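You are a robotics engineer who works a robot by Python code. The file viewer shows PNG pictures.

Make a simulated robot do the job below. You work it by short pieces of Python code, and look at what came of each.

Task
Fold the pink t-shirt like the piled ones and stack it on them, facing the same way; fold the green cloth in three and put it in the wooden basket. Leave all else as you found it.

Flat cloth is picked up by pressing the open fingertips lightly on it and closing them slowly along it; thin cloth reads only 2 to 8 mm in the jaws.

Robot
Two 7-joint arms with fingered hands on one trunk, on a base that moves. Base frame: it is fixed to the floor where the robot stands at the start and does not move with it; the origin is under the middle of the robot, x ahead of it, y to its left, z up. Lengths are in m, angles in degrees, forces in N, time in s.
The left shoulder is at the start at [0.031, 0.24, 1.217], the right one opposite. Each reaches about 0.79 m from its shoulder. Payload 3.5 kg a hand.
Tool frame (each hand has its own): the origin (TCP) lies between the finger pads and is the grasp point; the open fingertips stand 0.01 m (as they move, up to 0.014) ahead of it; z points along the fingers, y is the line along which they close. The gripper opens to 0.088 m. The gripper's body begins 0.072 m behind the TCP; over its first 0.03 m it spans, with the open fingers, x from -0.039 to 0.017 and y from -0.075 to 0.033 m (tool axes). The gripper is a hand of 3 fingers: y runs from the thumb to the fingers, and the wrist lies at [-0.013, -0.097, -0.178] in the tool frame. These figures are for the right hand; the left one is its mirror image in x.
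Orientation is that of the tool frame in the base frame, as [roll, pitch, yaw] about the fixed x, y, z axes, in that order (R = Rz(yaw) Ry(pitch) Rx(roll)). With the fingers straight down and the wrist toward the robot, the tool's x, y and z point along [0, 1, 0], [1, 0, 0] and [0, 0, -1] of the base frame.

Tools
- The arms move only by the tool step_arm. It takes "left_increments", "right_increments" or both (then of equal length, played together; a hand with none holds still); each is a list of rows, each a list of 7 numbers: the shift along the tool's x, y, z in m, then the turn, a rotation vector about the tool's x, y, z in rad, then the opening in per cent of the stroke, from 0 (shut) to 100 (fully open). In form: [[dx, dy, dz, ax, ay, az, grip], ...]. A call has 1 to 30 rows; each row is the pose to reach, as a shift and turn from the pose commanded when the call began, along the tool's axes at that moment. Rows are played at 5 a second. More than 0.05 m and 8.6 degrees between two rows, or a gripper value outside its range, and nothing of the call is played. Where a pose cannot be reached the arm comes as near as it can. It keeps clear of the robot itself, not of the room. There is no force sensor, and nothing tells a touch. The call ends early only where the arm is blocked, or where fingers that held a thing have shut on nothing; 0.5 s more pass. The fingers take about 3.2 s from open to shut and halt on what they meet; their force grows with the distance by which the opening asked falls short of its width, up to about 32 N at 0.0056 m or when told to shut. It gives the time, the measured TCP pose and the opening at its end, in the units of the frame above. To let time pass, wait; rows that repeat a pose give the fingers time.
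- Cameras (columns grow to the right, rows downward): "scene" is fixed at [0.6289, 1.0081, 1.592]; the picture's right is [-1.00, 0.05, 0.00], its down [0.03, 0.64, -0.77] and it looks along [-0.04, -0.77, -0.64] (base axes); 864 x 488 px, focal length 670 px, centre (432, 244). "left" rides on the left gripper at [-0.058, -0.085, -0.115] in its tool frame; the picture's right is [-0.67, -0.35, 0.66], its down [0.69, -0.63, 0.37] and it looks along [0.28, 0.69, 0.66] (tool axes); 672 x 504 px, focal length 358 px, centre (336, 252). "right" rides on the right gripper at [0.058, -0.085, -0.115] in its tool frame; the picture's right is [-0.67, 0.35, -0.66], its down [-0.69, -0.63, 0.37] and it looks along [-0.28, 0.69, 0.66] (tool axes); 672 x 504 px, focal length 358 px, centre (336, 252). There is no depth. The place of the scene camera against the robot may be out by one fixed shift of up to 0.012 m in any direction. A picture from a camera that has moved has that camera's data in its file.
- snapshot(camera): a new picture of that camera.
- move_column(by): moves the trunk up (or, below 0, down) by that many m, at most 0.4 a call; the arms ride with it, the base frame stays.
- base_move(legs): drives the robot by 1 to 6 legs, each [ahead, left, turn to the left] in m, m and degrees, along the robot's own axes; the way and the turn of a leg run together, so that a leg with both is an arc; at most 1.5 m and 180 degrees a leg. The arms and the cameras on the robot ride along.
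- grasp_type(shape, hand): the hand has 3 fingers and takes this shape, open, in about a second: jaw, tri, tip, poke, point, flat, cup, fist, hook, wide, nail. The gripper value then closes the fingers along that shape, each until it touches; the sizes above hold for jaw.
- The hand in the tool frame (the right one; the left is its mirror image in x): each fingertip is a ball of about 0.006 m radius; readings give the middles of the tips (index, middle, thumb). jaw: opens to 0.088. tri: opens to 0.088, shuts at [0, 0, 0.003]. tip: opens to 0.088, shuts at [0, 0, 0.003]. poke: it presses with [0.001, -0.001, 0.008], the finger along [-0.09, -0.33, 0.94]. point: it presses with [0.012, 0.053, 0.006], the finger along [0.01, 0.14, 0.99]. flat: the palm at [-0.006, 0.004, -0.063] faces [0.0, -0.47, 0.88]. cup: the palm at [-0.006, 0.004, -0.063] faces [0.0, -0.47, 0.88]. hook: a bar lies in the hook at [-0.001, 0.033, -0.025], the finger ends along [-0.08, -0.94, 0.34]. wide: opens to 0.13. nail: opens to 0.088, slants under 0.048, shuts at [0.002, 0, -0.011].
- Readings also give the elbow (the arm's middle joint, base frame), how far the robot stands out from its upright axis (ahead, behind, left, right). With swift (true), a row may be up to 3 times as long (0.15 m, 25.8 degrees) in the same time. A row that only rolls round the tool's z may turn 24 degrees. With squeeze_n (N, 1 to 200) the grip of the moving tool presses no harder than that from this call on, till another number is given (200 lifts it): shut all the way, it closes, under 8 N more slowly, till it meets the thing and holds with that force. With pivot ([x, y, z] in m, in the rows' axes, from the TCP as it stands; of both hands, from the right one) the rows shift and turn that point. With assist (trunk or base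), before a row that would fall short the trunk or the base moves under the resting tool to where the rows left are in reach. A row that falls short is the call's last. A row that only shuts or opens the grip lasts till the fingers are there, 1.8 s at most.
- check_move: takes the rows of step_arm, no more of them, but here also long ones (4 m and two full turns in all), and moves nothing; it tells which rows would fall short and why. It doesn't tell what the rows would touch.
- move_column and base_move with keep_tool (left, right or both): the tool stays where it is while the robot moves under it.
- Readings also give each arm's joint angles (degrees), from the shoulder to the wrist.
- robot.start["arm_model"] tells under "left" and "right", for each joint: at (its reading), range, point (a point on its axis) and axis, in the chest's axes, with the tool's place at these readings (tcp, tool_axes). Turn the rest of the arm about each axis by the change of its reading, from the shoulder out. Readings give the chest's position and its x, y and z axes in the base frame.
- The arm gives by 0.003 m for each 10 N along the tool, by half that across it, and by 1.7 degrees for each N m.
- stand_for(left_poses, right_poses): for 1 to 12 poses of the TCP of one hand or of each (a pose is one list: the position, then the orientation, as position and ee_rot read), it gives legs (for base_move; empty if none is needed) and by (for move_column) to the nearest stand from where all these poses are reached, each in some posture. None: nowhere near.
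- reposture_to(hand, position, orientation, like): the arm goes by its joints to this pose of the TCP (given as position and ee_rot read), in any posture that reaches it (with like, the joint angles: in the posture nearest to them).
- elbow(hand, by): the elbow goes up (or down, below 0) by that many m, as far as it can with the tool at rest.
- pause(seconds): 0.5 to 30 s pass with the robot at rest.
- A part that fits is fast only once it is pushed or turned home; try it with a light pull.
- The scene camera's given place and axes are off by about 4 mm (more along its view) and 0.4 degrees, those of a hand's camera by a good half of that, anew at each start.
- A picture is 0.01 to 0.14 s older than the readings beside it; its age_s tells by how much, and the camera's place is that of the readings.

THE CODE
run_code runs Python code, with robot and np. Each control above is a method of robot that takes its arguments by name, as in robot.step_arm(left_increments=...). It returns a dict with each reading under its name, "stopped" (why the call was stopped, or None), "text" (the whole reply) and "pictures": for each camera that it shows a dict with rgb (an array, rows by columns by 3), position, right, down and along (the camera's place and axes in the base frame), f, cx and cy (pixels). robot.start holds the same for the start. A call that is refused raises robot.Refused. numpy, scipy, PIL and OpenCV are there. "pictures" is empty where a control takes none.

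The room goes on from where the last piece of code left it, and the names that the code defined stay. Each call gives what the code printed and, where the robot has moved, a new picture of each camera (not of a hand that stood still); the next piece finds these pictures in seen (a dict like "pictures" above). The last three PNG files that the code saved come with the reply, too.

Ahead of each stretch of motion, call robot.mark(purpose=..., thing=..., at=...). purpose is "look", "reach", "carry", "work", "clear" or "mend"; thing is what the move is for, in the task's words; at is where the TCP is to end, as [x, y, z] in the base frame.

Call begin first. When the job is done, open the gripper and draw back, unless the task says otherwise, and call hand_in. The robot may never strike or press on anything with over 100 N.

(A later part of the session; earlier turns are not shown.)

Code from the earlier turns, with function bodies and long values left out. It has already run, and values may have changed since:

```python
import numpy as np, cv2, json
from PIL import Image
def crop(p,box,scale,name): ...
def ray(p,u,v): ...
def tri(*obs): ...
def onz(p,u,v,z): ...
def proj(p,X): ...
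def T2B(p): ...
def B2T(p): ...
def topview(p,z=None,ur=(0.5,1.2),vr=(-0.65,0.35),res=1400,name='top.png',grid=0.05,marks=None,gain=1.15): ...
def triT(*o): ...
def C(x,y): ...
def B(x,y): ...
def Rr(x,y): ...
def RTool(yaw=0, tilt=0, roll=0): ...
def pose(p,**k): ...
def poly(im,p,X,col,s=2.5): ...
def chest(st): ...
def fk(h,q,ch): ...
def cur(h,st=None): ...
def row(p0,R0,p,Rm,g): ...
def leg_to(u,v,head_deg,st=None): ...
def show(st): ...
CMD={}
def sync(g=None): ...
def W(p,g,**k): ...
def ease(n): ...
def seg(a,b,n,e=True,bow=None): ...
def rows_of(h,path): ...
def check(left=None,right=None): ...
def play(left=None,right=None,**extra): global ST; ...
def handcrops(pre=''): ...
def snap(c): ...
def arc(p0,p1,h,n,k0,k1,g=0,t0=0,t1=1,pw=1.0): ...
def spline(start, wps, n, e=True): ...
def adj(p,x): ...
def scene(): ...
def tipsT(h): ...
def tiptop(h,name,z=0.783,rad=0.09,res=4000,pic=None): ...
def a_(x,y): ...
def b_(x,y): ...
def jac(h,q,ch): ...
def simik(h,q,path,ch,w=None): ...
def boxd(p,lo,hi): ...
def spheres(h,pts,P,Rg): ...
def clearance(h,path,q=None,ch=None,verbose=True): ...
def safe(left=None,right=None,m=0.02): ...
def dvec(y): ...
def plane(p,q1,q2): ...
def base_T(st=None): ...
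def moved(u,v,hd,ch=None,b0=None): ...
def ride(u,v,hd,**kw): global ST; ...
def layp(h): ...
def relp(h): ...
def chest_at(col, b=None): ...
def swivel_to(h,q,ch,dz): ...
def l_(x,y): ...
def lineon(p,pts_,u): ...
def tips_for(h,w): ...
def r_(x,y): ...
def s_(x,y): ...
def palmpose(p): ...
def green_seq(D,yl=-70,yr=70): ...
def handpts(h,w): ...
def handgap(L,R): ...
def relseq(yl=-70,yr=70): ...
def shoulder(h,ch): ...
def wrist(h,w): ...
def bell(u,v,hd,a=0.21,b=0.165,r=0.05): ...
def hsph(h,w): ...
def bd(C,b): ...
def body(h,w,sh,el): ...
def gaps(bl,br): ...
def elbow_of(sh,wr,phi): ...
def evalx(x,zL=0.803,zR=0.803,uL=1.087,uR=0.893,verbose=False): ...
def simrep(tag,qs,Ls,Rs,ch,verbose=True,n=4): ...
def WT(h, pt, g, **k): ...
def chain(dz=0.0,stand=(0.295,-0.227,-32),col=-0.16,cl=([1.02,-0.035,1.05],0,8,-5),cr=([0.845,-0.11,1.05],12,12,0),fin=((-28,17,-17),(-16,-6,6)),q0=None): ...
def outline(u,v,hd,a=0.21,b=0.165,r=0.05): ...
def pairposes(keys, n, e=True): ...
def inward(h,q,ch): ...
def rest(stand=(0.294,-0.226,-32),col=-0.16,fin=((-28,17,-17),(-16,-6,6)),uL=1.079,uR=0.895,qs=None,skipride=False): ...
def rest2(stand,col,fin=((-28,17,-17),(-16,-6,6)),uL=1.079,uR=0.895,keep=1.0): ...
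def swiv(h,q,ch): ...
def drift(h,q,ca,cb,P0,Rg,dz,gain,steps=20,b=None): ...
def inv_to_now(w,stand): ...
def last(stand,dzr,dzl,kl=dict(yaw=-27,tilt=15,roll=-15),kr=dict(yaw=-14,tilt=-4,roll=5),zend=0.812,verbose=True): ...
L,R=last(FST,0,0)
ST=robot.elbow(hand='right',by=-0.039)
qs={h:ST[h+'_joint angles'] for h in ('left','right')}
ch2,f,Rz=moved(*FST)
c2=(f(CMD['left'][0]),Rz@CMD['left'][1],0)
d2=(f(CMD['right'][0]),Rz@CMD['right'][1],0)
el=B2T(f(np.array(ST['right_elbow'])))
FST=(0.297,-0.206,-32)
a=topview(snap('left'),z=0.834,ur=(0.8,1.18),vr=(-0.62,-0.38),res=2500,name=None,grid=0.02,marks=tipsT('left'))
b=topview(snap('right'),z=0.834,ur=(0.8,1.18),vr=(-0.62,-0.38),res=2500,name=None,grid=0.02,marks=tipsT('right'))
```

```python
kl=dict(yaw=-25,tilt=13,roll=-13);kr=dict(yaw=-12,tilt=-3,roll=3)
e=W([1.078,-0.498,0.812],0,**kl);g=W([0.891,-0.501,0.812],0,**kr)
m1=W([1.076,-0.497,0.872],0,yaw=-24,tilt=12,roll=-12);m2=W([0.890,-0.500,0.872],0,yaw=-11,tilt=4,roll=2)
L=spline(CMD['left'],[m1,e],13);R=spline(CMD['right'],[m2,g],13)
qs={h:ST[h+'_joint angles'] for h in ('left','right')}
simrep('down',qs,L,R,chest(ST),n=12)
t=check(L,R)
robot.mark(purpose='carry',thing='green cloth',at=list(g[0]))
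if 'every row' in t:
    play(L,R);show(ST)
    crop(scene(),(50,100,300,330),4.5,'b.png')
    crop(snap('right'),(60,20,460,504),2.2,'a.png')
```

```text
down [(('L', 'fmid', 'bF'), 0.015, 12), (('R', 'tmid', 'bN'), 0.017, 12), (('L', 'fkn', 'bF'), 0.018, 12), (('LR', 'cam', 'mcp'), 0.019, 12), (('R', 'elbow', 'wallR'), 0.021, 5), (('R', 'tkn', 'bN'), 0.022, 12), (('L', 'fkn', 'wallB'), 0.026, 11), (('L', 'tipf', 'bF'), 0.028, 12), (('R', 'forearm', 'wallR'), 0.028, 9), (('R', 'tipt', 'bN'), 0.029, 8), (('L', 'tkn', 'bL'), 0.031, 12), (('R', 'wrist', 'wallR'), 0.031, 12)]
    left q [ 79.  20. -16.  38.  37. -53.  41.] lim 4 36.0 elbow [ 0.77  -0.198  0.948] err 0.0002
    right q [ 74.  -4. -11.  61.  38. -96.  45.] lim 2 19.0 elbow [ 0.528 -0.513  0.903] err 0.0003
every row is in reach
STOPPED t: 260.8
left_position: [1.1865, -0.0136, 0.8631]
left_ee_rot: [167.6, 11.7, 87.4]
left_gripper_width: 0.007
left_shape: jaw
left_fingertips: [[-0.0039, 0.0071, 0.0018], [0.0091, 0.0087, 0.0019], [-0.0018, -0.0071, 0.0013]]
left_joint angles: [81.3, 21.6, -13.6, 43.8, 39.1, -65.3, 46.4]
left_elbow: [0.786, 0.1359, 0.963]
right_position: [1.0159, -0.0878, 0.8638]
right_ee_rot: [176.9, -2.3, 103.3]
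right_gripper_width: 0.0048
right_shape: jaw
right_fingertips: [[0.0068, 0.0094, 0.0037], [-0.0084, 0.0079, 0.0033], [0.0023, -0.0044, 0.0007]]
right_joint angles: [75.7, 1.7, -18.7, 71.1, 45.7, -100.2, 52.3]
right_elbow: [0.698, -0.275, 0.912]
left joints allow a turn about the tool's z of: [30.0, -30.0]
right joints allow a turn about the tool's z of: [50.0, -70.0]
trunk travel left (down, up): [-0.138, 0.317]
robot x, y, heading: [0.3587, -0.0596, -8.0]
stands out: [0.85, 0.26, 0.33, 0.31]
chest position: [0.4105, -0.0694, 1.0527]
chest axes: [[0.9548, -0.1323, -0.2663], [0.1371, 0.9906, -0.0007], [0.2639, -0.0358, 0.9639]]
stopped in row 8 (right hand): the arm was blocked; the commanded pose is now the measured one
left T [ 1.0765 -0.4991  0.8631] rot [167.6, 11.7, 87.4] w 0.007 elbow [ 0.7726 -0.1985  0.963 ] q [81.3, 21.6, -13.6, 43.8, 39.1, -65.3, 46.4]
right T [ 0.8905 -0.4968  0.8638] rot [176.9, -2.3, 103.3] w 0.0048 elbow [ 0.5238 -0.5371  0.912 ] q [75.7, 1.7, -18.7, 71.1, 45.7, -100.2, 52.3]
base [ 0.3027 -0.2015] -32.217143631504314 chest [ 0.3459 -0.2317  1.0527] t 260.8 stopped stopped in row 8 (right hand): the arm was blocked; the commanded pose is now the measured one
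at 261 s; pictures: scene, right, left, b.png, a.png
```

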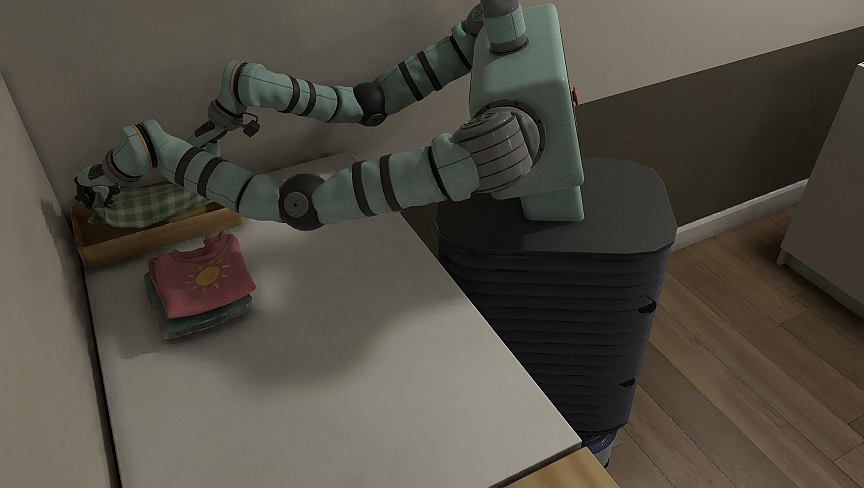

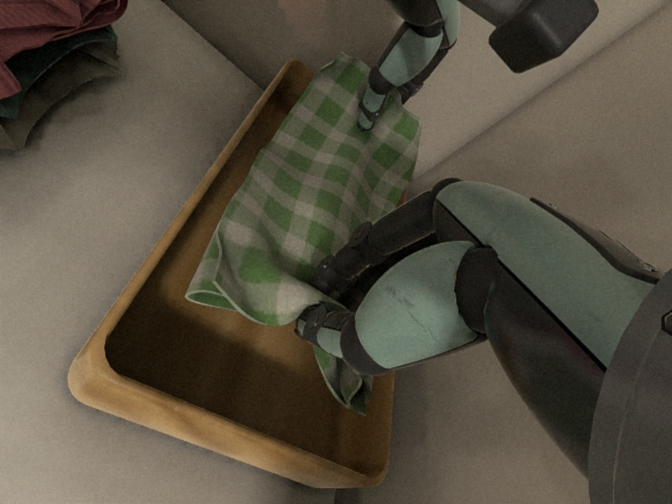

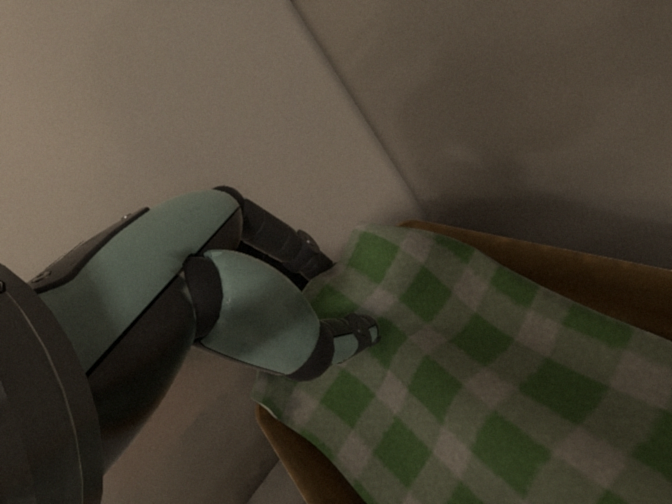

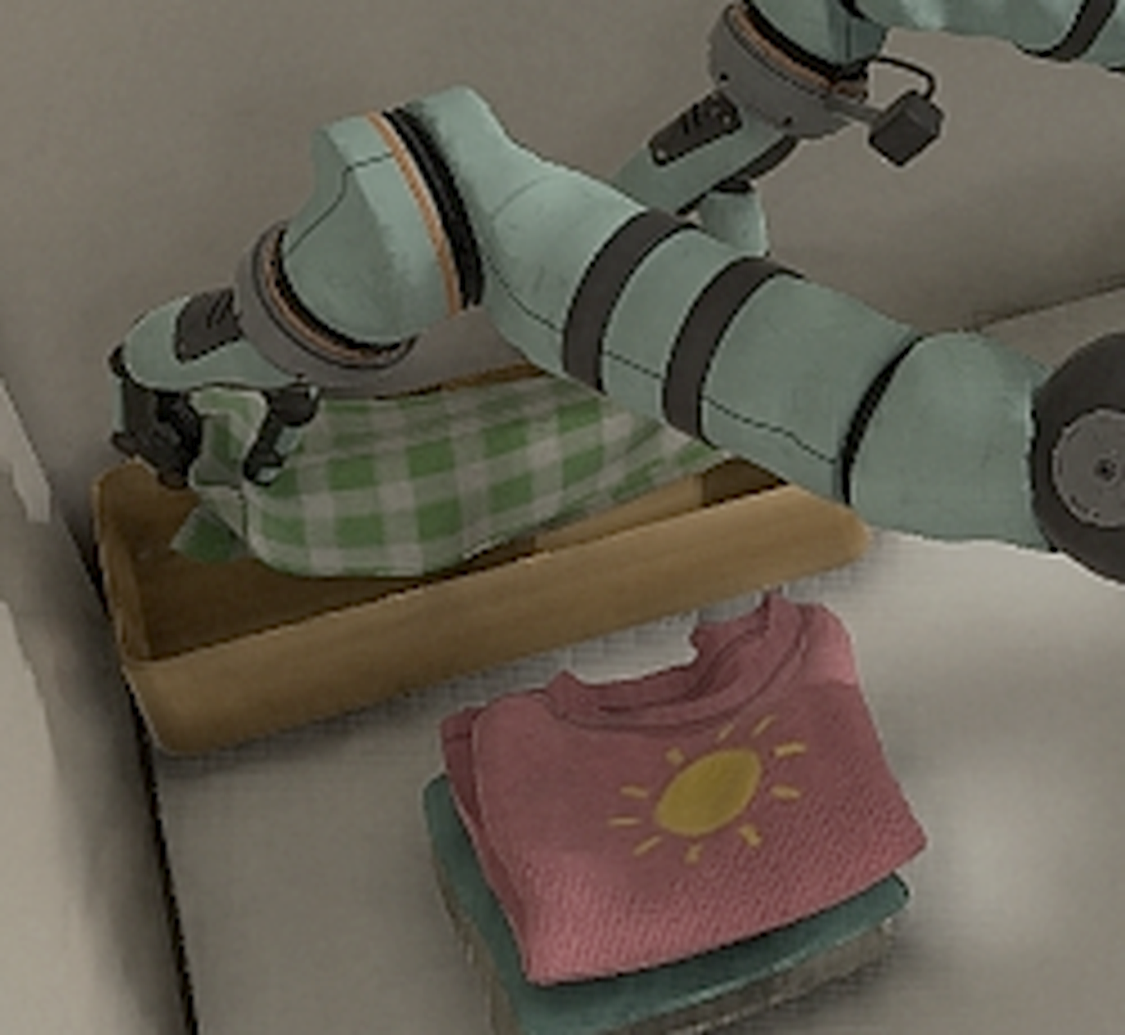

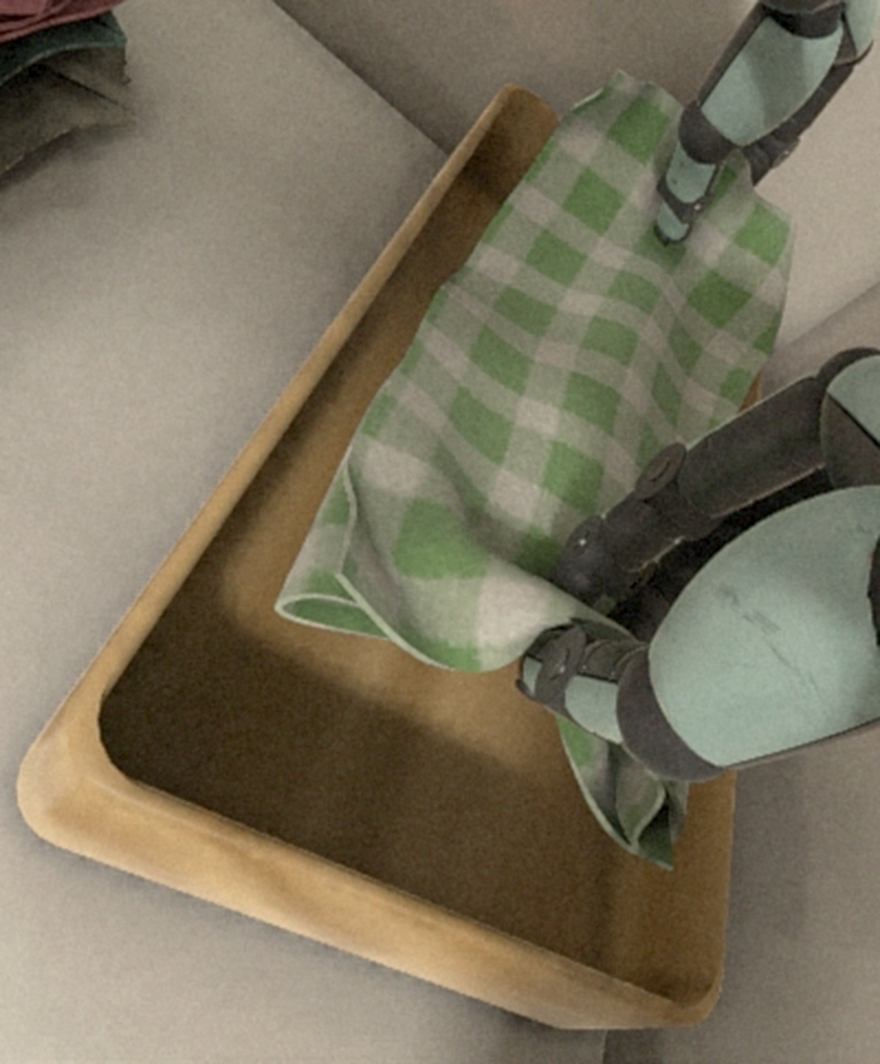

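```python
sync()
def simpush(h,q,path,ch,j2min):
    q=np.array(q,float);out=[]
    for w in path:
        q=simik(h,q,[w],ch)[-1][0]
        for it in range(60):
            if q[1]>=j2min: break
            n=np.linalg.svd(jac(h,q,ch)[2])[2][-1]
            q=simik(h,q+n*np.sign(n[1])*0.8,[w],ch)[-1][0]
        out.append((q.copy(),B2T(fk(h,q,ch)[2][3])))
    return out
u0,v0,h0=base_T()
kl=dict(yaw=-27,tilt=16,roll=-16);kr=dict(yaw=-12,tilt=-2,roll=3)
e=W([1.077,-0.497,0.812],0,**kl);g=W([0.891,-0.500,0.812],0,**kr)
for dv,dh in ((0.025,0),(0.035,0),(0.045,0),(0.045,-2),(0.055,-3)):
    st=(u0+0.002,v0+dv,h0+dh);ch2,f,Rz=moved(*st)
    c2=(f(CMD['left'][0]),Rz@CMD['left'][1],0);d2=(f(CMD['right'][0]),Rz@CMD['right'][1],0)
    R=spline(d2,[W([0.89,-0.497,0.855],0,yaw=-11,tilt=2,roll=2),g],8)
    print(dv,dh,'left dist',round(np.linalg.norm(wrist('left',e)-shoulder('left',ch2)),3),'right',round(np.linalg.norm(wrist('right',g)-shoulder('right',ch2)),3),
      [(j,round(min(x[1][1] for x in simpush('right',ST['right_joint angles'],R,ch2,j)),3)) for j in (2.5,5,8)])
```

```text
0.025 0 left dist 0.579 right 0.532 [(2.5, np.float64(-0.526)), (5, np.float64(-0.536)), (8, np.float64(-0.548))]
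0.035 0 left dist 0.585 right 0.534 [(2.5, np.float64(-0.52)), (5, np.float64(-0.531)), (8, np.float64(-0.543))]
0.045 0 left dist 0.591 right 0.535 [(2.5, np.float64(-0.515)), (5, np.float64(-0.524)), (8, np.float64(-0.536))]
0.045 -2 left dist 0.583 right 0.544 [(2.5, np.float64(-0.513)), (5, np.float64(-0.522)), (8, np.float64(-0.534))]
0.055 -3 left dist 0.585 right 0.551 [(2.5, np.float64(-0.506)), (5, np.float64(-0.515)), (8, np.float64(-0.526))]
at 261 s; pictures: none, as the robot has not moved
```

```python
res=[]
for dv,dh in ((0.025,0),(0.032,0),(0.04,-2),(0.032,-1)):
    st=(u0+0.003,v0+dv,h0+dh);ch2,f,Rz=moved(*st)
    d2=(f(CMD['right'][0]),Rz@CMD['right'][1],0)
    for yr,tr,rr in ((-12,-2,3),(-12,12,3),(-4,12,3),(-4,12,10),(-4,18,5),(-20,12,-5)):
        g=W([0.891,-0.499,0.812],14,yaw=yr,tilt=tr,roll=rr)
        R=spline(d2,[W([0.89,-0.495,0.85],0,yaw=yr,tilt=tr,roll=rr),g],8)
        o=simpush('right',ST['right_joint angles'],R,ch2,3.0)
        e=W([1.077,-0.496,0.814],14,yaw=-27,tilt=21,roll=-18)
        sL=shoulder('left',ch2);WL=wrist('left',e)
        G=gaps(body('left',e,sL,elbow_of(sL,WL,0.35)),body('right',g,shoulder('right',ch2),o[-1][1]))
        print(dv,dh,(yr,tr,rr),'elbow v',round(min(x[1][1] for x in o),3),o[-1][1].round(3),'Ldist',round(np.linalg.norm(WL-sL),3),[(k[0]+k[1]+'-'+k[2],round(float(v),3)) for k,v in sorted(G.items(),key=lambda t:t[1])[:5]])
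```

```text
0.025 0 (-12, -2, 3) elbow v -0.526 [ 0.524 -0.525  0.907] Ldist 0.57 [('Relbow-wallR', 0.011), ('Lfmid-bF', 0.013), ('Rtmid-bN', 0.013), ('Ltkn-bL', 0.02), ('Rforearm-wallR', 0.02)]
0.025 0 (-12, 12, 3) elbow v -0.538 [ 0.491 -0.538  0.867] Ldist 0.57 [('Relbow-wallR', -0.002), ('Rtmid-bN', 0.003), ('Rtkn-bN', 0.009), ('Rforearm-wallR', 0.012), ('Lfmid-bF', 0.013)]
0.025 0 (-4, 12, 3) elbow v -0.544 [ 0.489 -0.543  0.868] Ldist 0.57 [('Relbow-wallR', -0.007), ('Rtmid-bN', 0.003), ('Rforearm-wallR', 0.004), ('Rtkn-bN', 0.009), ('Lfmid-bF', 0.013)]
0.025 0 (-4, 12, 10) elbow v -0.545 [ 0.487 -0.543  0.865] Ldist 0.57 [('Relbow-wallR', -0.007), ('Rforearm-wallR', -0.002), ('Rwrist-wallR', 0.003), ('Rtmid-bN', 0.003), ('Rtkn-bN', 0.008)]
0.025 0 (-4, 18, 5) elbow v -0.549 [ 0.474 -0.548  0.854] Ldist 0.57 [('Relbow-wallR', -0.012), ('Rforearm-wallR', -0.001), ('Rtmid-bN', -0.001), ('Rtkn-bN', 0.004), ('Lfmid-bF', 0.013)]
0.025 0 (-20, 12, -5) elbow v -0.525 [ 0.505 -0.525  0.878] Ldist 0.57 [('Rtmid-bN', 0.006), ('Rtkn-bN', 0.01), ('Relbow-wallR', 0.011), ('Lfmid-bF', 0.013), ('Ltkn-bL', 0.02)]
0.032 0 (-12, -2, 3) elbow v -0.522 [ 0.524 -0.521  0.908] Ldist 0.574 [('Lfmid-bF', 0.013), ('Rtmid-bN', 0.013), ('Relbow-wallR', 0.015), ('Ltkn-bL', 0.02), ('Rtkn-bN', 0.02)]
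0.032 0 (-12, 12, 3) elbow v -0.533 [ 0.49  -0.532  0.867] Ldist 0.574 [('Rtmid-bN', 0.003), ('Relbow-wallR', 0.004), ('Rtkn-bN', 0.009), ('Lfmid-bF', 0.013), ('Rforearm-wallR', 0.017)]
0.032 0 (-4, 12, 3) elbow v -0.54 [ 0.489 -0.539  0.869] Ldist 0.574 [('Relbow-wallR', -0.003), ('Rtmid-bN', 0.003), ('Rforearm-wallR', 0.007), ('Rtkn-bN', 0.009), ('Lfmid-bF', 0.013)]
0.032 0 (-4, 12, 10) elbow v -0.541 [ 0.486 -0.539  0.866] Ldist 0.574 [('Relbow-wallR', -0.003), ('Rforearm-wallR', 0.002), ('Rwrist-wallR', 0.003), ('Rtmid-bN', 0.003), ('Rtkn-bN', 0.008)]
0.032 0 (-4, 18, 5) elbow v -0.545 [ 0.473 -0.543  0.854] Ldist 0.574 [('Relbow-wallR', -0.007), ('Rtmid-bN', -0.001), ('Rforearm-wallR', 0.002), ('Rtkn-bN', 0.004), ('Lfmid-bF', 0.013)]
0.032 0 (-20, 12, -5) elbow v -0.521 [ 0.504 -0.521  0.878] Ldist 0.574 [('Rtmid-bN', 0.006), ('Rtkn-bN', 0.01), ('Lfmid-bF', 0.013), ('Relbow-wallR', 0.015), ('Ltkn-bL', 0.02)]
0.04 -2 (-12, -2, 3) elbow v -0.514 [ 0.52  -0.514  0.919] Ldist 0.57 [('Lfmid-bF', 0.013), ('Rtmid-bN', 0.013), ('Ltkn-bL', 0.02), ('Lforearm-pile', 0.02), ('Rtkn-bN', 0.02)]
0.04 -2 (-12, 12, 3) elbow v -0.527 [ 0.487 -0.526  0.876] Ldist 0.57 [('Rtmid-bN', 0.003), ('Rtkn-bN', 0.009), ('Relbow-wallR', 0.01), ('Lfmid-bF', 0.013), ('Ltkn-bL', 0.02)]
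0.04 -2 (-4, 12, 3) elbow v -0.534 [ 0.485 -0.532  0.878] Ldist 0.57 [('Rtmid-bN', 0.003), ('Relbow-wallR', 0.004), ('Rtkn-bN', 0.009), ('Rforearm-wallR', 0.012), ('Lfmid-bF', 0.013)]
0.04 -2 (-4, 12, 10) elbow v -0.534 [ 0.483 -0.531  0.875] Ldist 0.57 [('Rwrist-wallR', 0.003), ('Rtmid-bN', 0.003), ('Relbow-wallR', 0.005), ('Rforearm-wallR', 0.006), ('Rtkn-bN', 0.008)]
0.04 -2 (-4, 18, 5) elbow v -0.538 [ 0.47  -0.536  0.862] Ldist 0.57 [('Rtmid-bN', -0.001), ('Relbow-wallR', 0.0), ('Rtkn-bN', 0.004), ('Rforearm-wallR', 0.008), ('Lfmid-bF', 0.013)]
0.04 -2 (-20, 12, -5) elbow v -0.515 [ 0.5   -0.515  0.886] Ldist 0.57 [('Rtmid-bN', 0.006), ('Rtkn-bN', 0.01), ('Lfmid-bF', 0.013), ('Ltkn-bL', 0.02), ('Lforearm-pile', 0.02)]
0.032 -1 (-12, -2, 3) elbow v -0.52 [ 0.522 -0.52   0.913] Ldist 0.57 [('Lfmid-bF', 0.013), ('Rtmid-bN', 0.013), ('Relbow-wallR', 0.016), ('Ltkn-bL', 0.02), ('Lforearm-pile', 0.02)]
0.032 -1 (-12, 12, 3) elbow v -0.533 [ 0.489 -0.532  0.871] Ldist 0.57 [('Rtmid-bN', 0.003), ('Relbow-wallR', 0.004), ('Rtkn-bN', 0.009), ('Lfmid-bF', 0.013), ('Rforearm-wallR', 0.016)]
0.032 -1 (-4, 12, 3) elbow v -0.539 [ 0.487 -0.537  0.872] Ldist 0.57 [('Relbow-wallR', -0.001), ('Rtmid-bN', 0.003), ('Rforearm-wallR', 0.008), ('Rtkn-bN', 0.009), ('Lfmid-bF', 0.013)]
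0.032 -1 (-4, 12, 10) elbow v -0.54 [ 0.485 -0.538  0.87 ] Ldist 0.57 [('Relbow-wallR', -0.002), ('Rforearm-wallR', 0.002), ('Rwrist-wallR', 0.003), ('Rtmid-bN', 0.003), ('Rtkn-bN', 0.008)]
0.032 -1 (-4, 18, 5) elbow v -0.544 [ 0.472 -0.542  0.858] Ldist 0.57 [('Relbow-wallR', -0.006), ('Rtmid-bN', -0.001), ('Rforearm-wallR', 0.003), ('Rtkn-bN', 0.004), ('Lfmid-bF', 0.013)]
0.032 -1 (-20, 12, -5) elbow v -0.52 [ 0.502 -0.52   0.882] Ldist 0.57 [('Rtmid-bN', 0.006), ('Rtkn-bN', 0.01), ('Lfmid-bF', 0.013), ('Relbow-wallR', 0.016), ('Ltkn-bL', 0.02)]
at 261 s; pictures: none, as the robot has not moved
```

```python
robot.mark(purpose='mend',thing='green cloth',at=list(T2B([0.88,-0.48,0.864])))
ride(u0+0.001,v0+0.045,h0-2.7);sync()
def plan_down(kl,kr,zl=0.813,zr=0.812,n=12):
    e=W([1.077,-0.497,zl],0,**kl);g=W([0.891,-0.499,zr],0,**kr)
    m1=W([1.075,-0.496,0.85],0,yaw=kl['yaw'],tilt=kl['tilt']-1,roll=kl['roll']);m2=W([0.889,-0.497,0.85],0,yaw=kr['yaw'],tilt=kr['tilt']+2,roll=kr['roll'])
    L=spline(CMD['left'],[m1,e],n);R=spline(CMD['right'],[m2,g],n)
    qs={h:ST[h+'_joint angles'] for h in ('left','right')}
    simrep('down',qs,L,R,chest(ST),n=8)
    print([(j,round(min(x[1][1] for x in simpush('right',ST['right_joint angles'],R,chest(ST),j)),3)) for j in (3,6,10)])
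    return L,R
for kl,kr in ((dict(yaw=-27,tilt=17,roll=-16),dict(yaw=-17,tilt=-2,roll=-3)),(dict(yaw=-30,tilt=17,roll=-16),dict(yaw=-20,tilt=0,roll=-6))):
    L,R=plan_down(kl,kr);check(L,R)
```

```text
left T [ 1.0636 -0.4891  0.8635] rot [167.7, 11.6, 84.8] w 0.007 elbow [ 0.7743 -0.175   0.964 ] q [81.5, 21.5, -13.6, 43.5, 39.1, -65.3, 46.3]
right T [ 0.8778 -0.4777  0.8638] rot [176.9, -2.2, 100.7] w 0.0048 elbow [ 0.5099 -0.5046  0.913 ] q [76.0, 2.2, -19.6, 71.0, 46.2, -100.0, 52.9]
base [ 0.3012 -0.161 ] -34.61714363150432 chest [ 0.3457 -0.1886  1.0528] t 262.8 stopped None
left cmd diff [1.7 1.6 0.4]
right cmd diff [1.7 3.  0. ]
down [(('L', 'fmid', 'bF'), 0.017, 11), (('LR', 'cam', 'mcp'), 0.017, 8), (('R', 'tmid', 'bN'), 0.018, 11), (('L', 'fkn', 'bF'), 0.021, 11), (('R', 'tkn', 'bN'), 0.022, 11), (('L', 'tkn', 'bL'), 0.025, 11), (('R', 'tipt', 'bN'), 0.028, 0), (('L', 'fkn', 'wallB'), 0.028, 9)]
    left q [ 80.  20. -16.  33.  37. -44.  37.] lim 4 31.0 elbow [ 0.771 -0.18   0.952] err 0.0002
    right q [ 80.   1. -23.  54.  41. -92.  50.] lim 2 24.0 elbow [ 0.524 -0.498  0.93 ] err 0.0003
[(3, np.float64(-0.51)), (6, np.float64(-0.522)), (10, np.float64(-0.539))]
every row is in reach
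down [(('L', 'fmid', 'bF'), 0.017, 11), (('R', 'tmid', 'bN'), 0.017, 11), (('LR', 'cam', 'mcp'), 0.019, 0), (('L', 'fkn', 'bF'), 0.02, 11), (('R', 'tkn', 'bN'), 0.021, 11), (('L', 'tkn', 'bL'), 0.024, 11), (('L', 'fkn', 'wallB'), 0.028, 9), (('L', 'tipf', 'bF'), 0.028, 11)]
    left q [ 81.  20. -14.  31.  42. -43.  29.] lim 4 29.0 elbow [ 0.772 -0.18   0.956] err 0.0002
    right q [ 80.   1. -25.  55.  37. -93.  55.] lim 2 24.0 elbow [ 0.524 -0.494  0.926] err 0.0003
[(3, np.float64(-0.509)), (6, np.float64(-0.522)), (10, np.float64(-0.539))]
every row is in reach
at 263 s; pictures: scene, right, left
```

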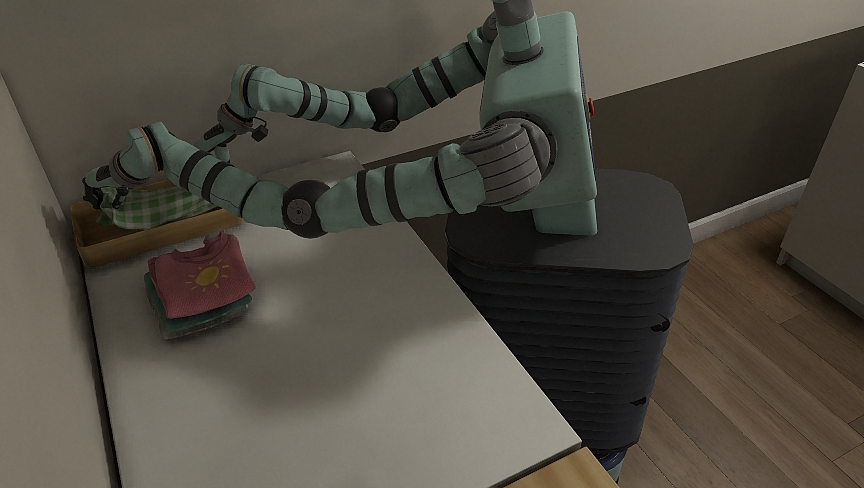

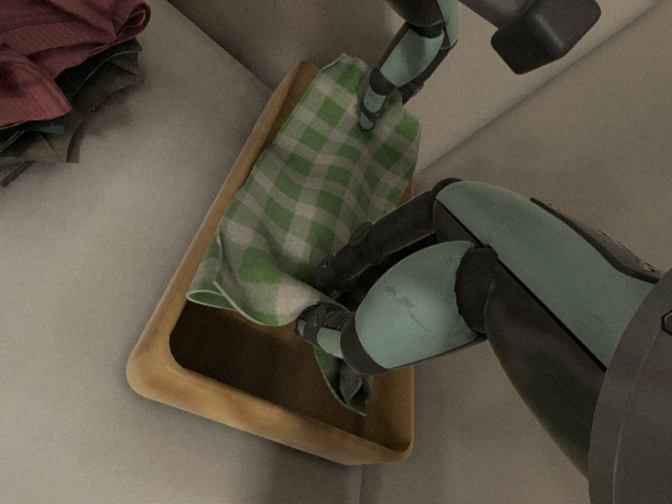

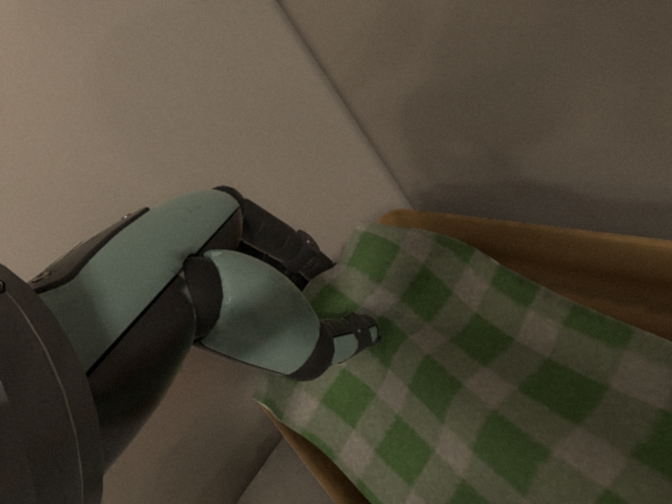

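```python
L,R=plan_down(dict(yaw=-27,tilt=16,roll=-15),dict(yaw=-16,tilt=0,roll=-1),n=12)
robot.mark(purpose='carry',thing='green cloth',at=list(R[-1][0]))
play(L[:5],R[:5]);show(ST)
if not ST['stopped'] and B2T(ST['right_elbow'])[1]>-0.519:
    play(L[5:],R[5:]);show(ST)
crop(scene(),(50,100,300,330),4.5,'b.png')
crop(snap('right'),(60,20,460,504),2.2,'a.png')
```

```text
down [(('R', 'tmid', 'bN'), 0.016, 11), (('L', 'fmid', 'bF'), 0.017, 11), (('LR', 'cam', 'mcp'), 0.019, 0), (('L', 'fkn', 'bF'), 0.02, 11), (('R', 'tkn', 'bN'), 0.02, 11), (('L', 'tkn', 'bL'), 0.026, 11), (('L', 'fkn', 'wallB'), 0.028, 9), (('R', 'tipt', 'bN'), 0.028, 0)]
    left q [ 81.  20. -16.  31.  37. -45.  37.] lim 4 29.0 elbow [ 0.771 -0.184  0.958] err 0.0002
    right q [ 78.   2. -23.  58.  42. -90.  49.] lim 2 25.0 elbow [ 0.517 -0.503  0.92 ] err 0.0002
[(3, np.float64(-0.51)), (6, np.float64(-0.523)), (10, np.float64(-0.538))]
left err mm [-0.6  0.6  1.1] tips [[-0.0039, 0.0071, 0.0018], [0.0091, 0.0087, 0.0019], [-0.0018, -0.0071, 0.0013]]
right err mm [0.4 0.4 0.3] tips [[0.0068, 0.0094, 0.0037], [-0.0084, 0.0079, 0.0033], [0.0023, -0.0044, 0.0007]]
left T [ 1.0747 -0.4955  0.8485] rot [164.6, 14.4, 83.1] w 0.007 elbow [ 0.773  -0.1755  0.963 ] q [81.2, 21.3, -14.0, 38.4, 39.0, -54.7, 41.0]
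right T [ 0.8893 -0.4965  0.8509] rot [177.8, 0.8, 98.4] w 0.0048 elbow [ 0.5142 -0.5218  0.936 ] q [80.3, 6.7, -28.0, 64.0, 48.8, -94.2, 55.4]
base [ 0.3012 -0.161 ] -34.61714363150432 chest [ 0.3459 -0.1888  1.053 ] t 265.1 stopped None
at 265 s; pictures: scene, right, left, b.png, a.png
```

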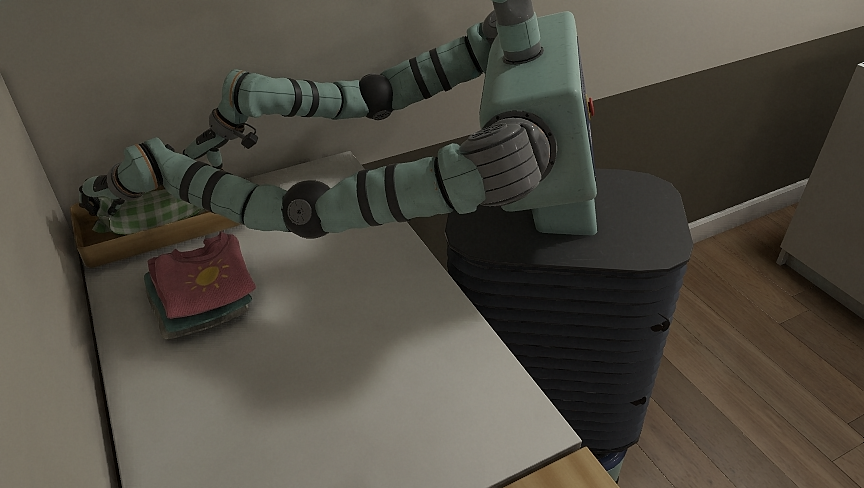

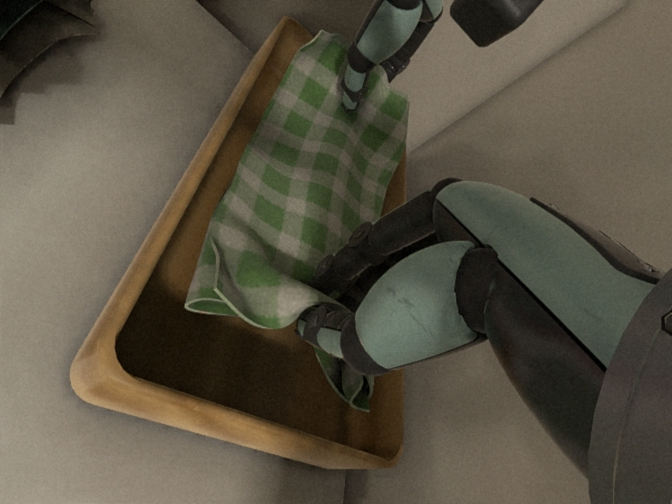

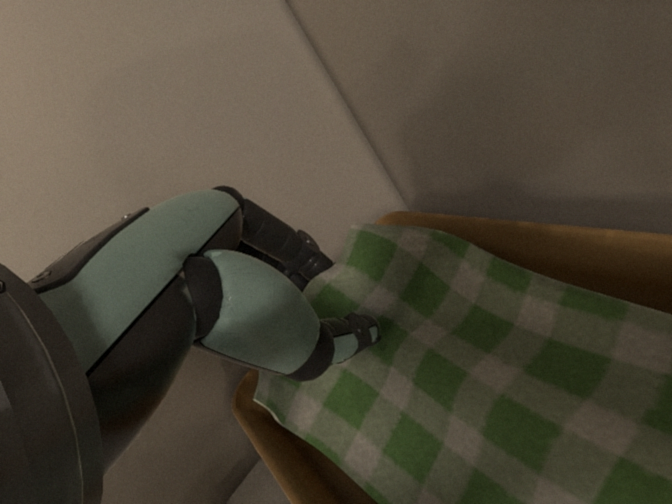

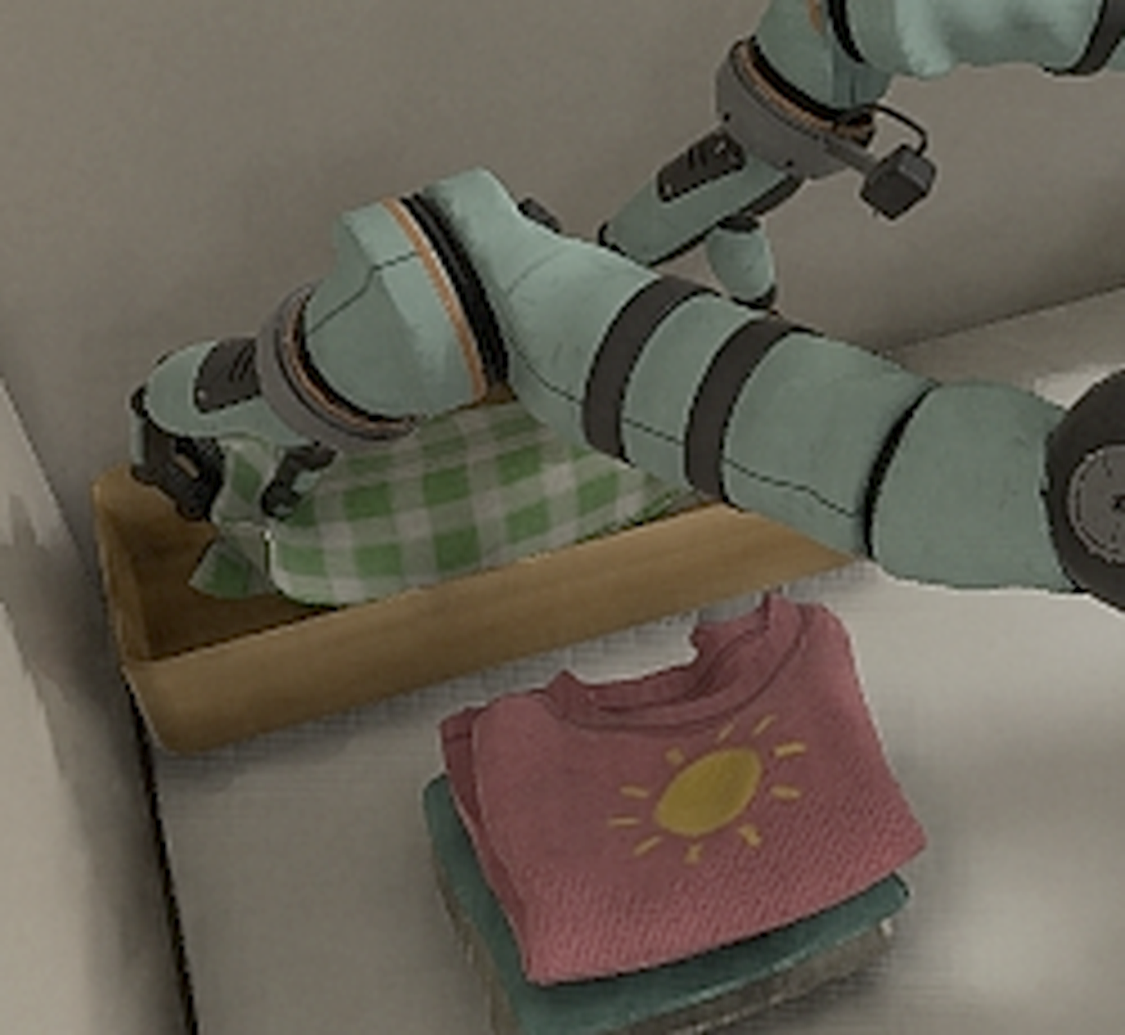

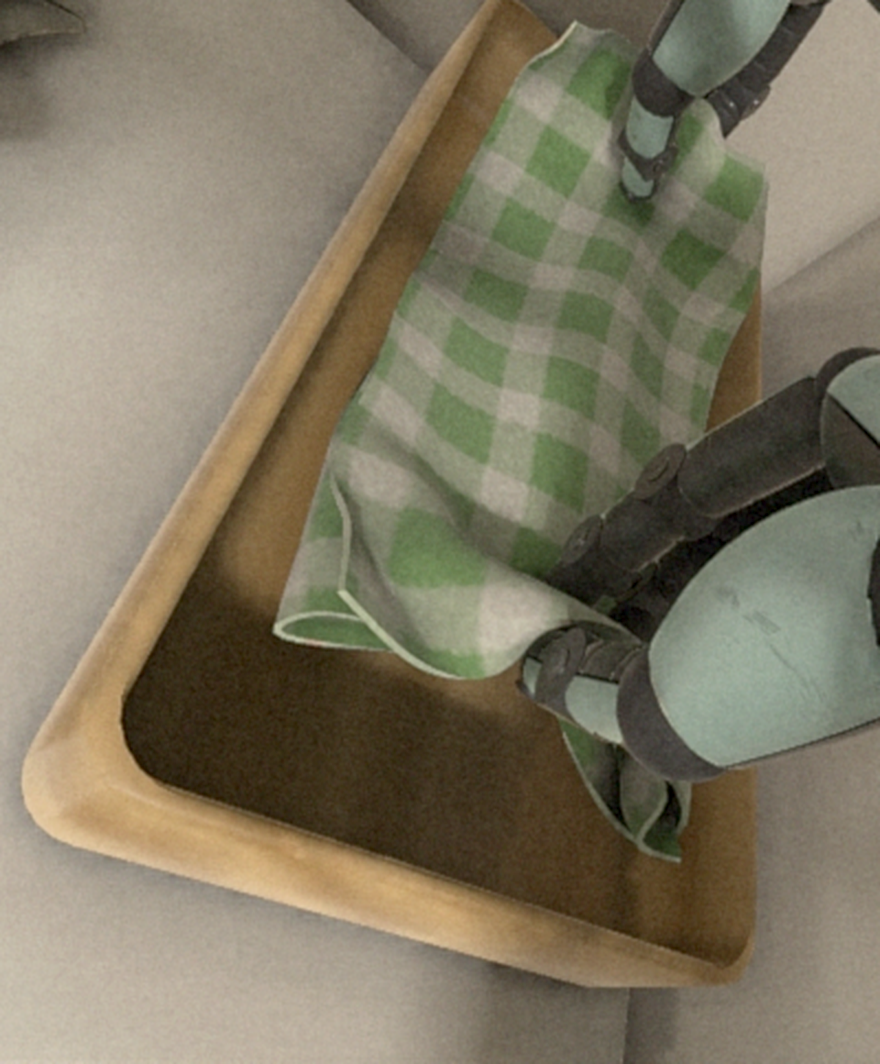

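```python
print(inward('right',ST['right_joint angles'],chest(ST))[0],swiv('right',ST['right_joint angles'],chest(ST)))
ST=robot.elbow(hand='right',by=-0.035);show(ST)
e=W([1.077,-0.497,0.810],0,yaw=-27,tilt=16,roll=-15);g=W([0.891,-0.499,0.810],0,yaw=-16,tilt=0,roll=-1)
L=seg(CMD['left'],e,6,e=False);R=seg(CMD['right'],g,6,e=False)
qs={h:ST[h+'_joint angles'] for h in ('left','right')}
simrep('down',qs,L,R,chest(ST),n=8)
if ST['right_joint angles'][1]<0 and 'every row' in check(L,R):
    play(L,R);show(ST)
crop(scene(),(50,100,300,330),4.5,'b.png')
crop(snap('right'),(60,20,460,504),2.2,'a.png')
```

```text
11.161921428074063 -36.0
left T [ 1.0746 -0.4956  0.8483] rot [164.6, 14.4, 83.1] w 0.007 elbow [ 0.773  -0.1755  0.963 ] q [81.3, 21.3, -14.0, 38.5, 39.0, -54.8, 41.0]
right T [ 0.8891 -0.4964  0.8509] rot [177.9, 0.7, 98.5] w 0.0048 elbow [ 0.5189 -0.4724  0.913 ] q [76.6, -5.2, -8.1, 63.7, 32.3, -97.8, 43.8]
base [ 0.3012 -0.161 ] -34.61714363150432 chest [ 0.3459 -0.1887  1.0526] t 266.0 stopped None
down [(('R', 'tmid', 'bN'), 0.015, 5), (('L', 'fmid', 'bF'), 0.017, 5), (('L', 'fkn', 'bF'), 0.018, 5), (('R', 'tkn', 'bN'), 0.019, 5), (('LR', 'cam', 'mcp'), 0.019, 5), (('L', 'tkn', 'bL'), 0.025, 5), (('L', 'fkn', 'wallB'), 0.028, 5), (('R', 'tipt', 'bN'), 0.028, 1)]
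    left q [ 81.  19. -16.  30.  37. -44.  37.] lim 4 28.0 elbow [ 0.77  -0.185  0.957] err 0.0002
    right q [ 76.  -5. -10.  57.  31. -91.  42.] lim 2 18.0 elbow [ 0.519 -0.475  0.908] err 0.0002
every row is in reach
left err mm [ 0.  -0.2  1.4] tips [[-0.0039, 0.0071, 0.0018], [0.0091, 0.0087, 0.0019], [-0.0018, -0.0071, 0.0013]]
right err mm [-0.3  0.2  1. ] tips [[0.006, 0.0087, 0.0032], [-0.0084, 0.0079, 0.0033], [0.0014, -0.0041, 0.0009]]
left T [ 1.077  -0.4972  0.8114] rot [163.7, 14.4, 82.8] w 0.007 elbow [ 0.7674 -0.1807  0.957 ] q [80.6, 19.8, -15.5, 32.4, 37.1, -45.8, 37.5]
right T [ 0.8907 -0.4988  0.811 ] rot [180.0, 1.1, 98.1] w 0.0048 elbow [ 0.5142 -0.4901  0.913 ] q [76.5, -0.8, -17.6, 58.4, 37.0, -91.6, 46.7]
base [ 0.3012 -0.161 ] -34.61714363150432 chest [ 0.346  -0.1888  1.0526] t 267.9 stopped None
at 268 s; pictures: scene, right, left, b.png, a.png
```

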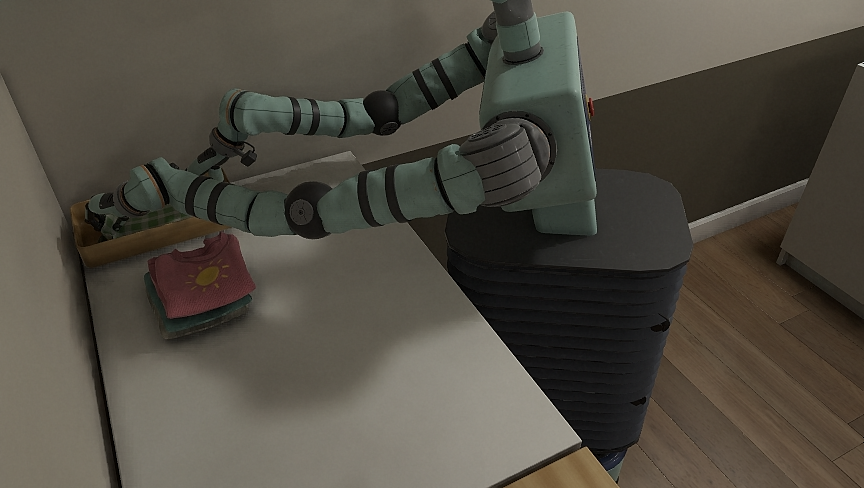

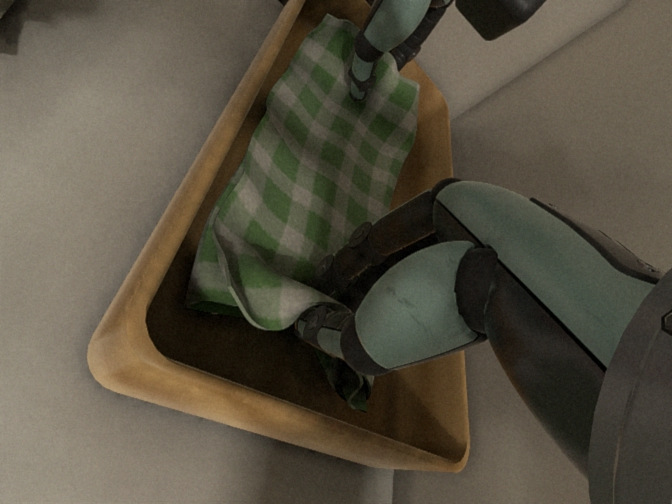

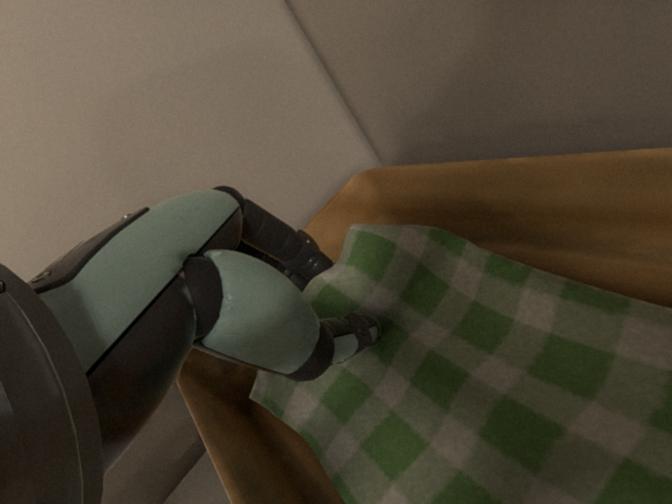

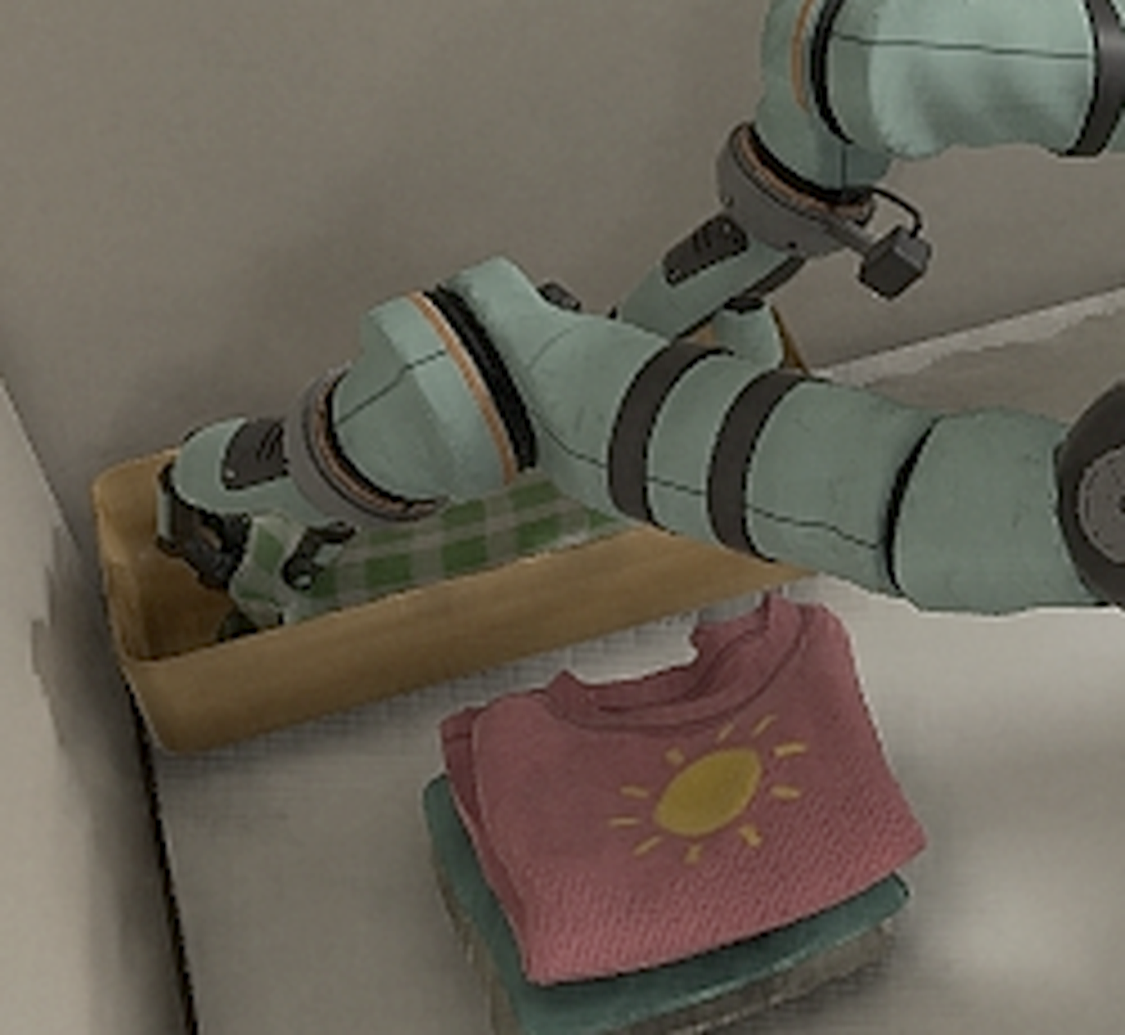

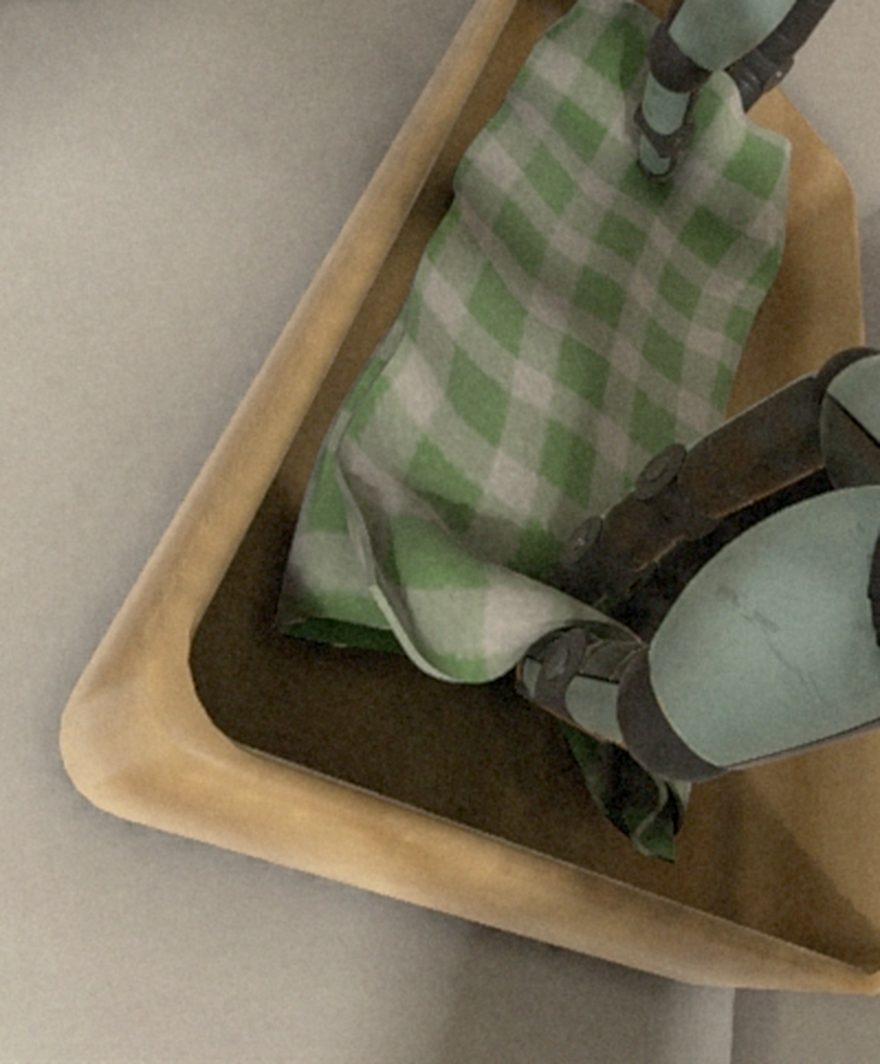

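```python
o1=W([1.0765,-0.497,0.808],24,yaw=-27,tilt=17,roll=-15)
L=seg(CMD['left'],o1,5,e=False)+spline(o1,[W([1.079,-0.496,0.84],26,yaw=-27,tilt=19,roll=-15),W([1.066,-0.478,0.885],30,yaw=-28,tilt=17,roll=-14)],7)
qs={h:ST[h+'_joint angles'] for h in ('left','right')}
simrep('out',qs,L,[CMD['right']]*len(L),chest(ST),n=8)
robot.mark(purpose='clear',thing='green cloth',at=list(L[-1][0]))
if 'every row' in check(L,None):
    play(L,None);show(ST)
    crop(scene(),(50,100,300,330),4.5,'b.png')
    crop(snap('right'),(160,0,460,300),3.5,'a.png')
    topview(snap('left'),z=0.795,ur=(0.96,1.16),vr=(-0.6,-0.4),res=4500,name='c.png',grid=0.02)
```

```text
out [(('L', 'fmid', 'bF'), 0.009, 4), (('R', 'tmid', 'bN'), 0.015, 0), (('L', 'fkn', 'bF'), 0.016, 4), (('LR', 'cam', 'mcp'), 0.016, 4), (('L', 'tipf', 'bF'), 0.017, 6), (('R', 'tkn', 'bN'), 0.019, 0), (('L', 'tkn', 'bL'), 0.022, 4), (('L', 'fkn', 'wallB'), 0.024, 6)]
    left q [ 77.  24. -12.  53.  40. -65.  46.] lim 4 29.0 elbow [ 0.782 -0.154  0.945] err 0.0002
    right q [ 77.  -1. -18.  57.  37. -90.  46.] lim 2 22.0 elbow [ 0.518 -0.492  0.913] err 0.0001
every row is in reach
left err mm [-0.2  0.   1. ] tips [[-0.0056, 0.02, 0.003], [0.0086, 0.0191, 0.0028], [0.0, -0.0194, 0.0027]]
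left T [ 1.0658 -0.478   0.886 ] rot [162.4, 13.5, 82.2] w 0.0266 elbow [ 0.7788 -0.1529  0.945 ] q [76.6, 24.0, -11.6, 54.3, 39.7, -65.5, 46.0]
right T [ 0.8915 -0.4988  0.8109] rot [-179.9, 1.1, 98.1] w 0.0048 elbow [ 0.5151 -0.4905  0.914 ] q [76.7, -0.8, -17.6, 58.0, 37.0, -91.3, 46.6]
base [ 0.3012 -0.161 ] -34.61714363150432 chest [ 0.3459 -0.1887  1.0526] t 271.2 stopped None
at 271 s; pictures: scene, left, b.png, a.png, c.png
```

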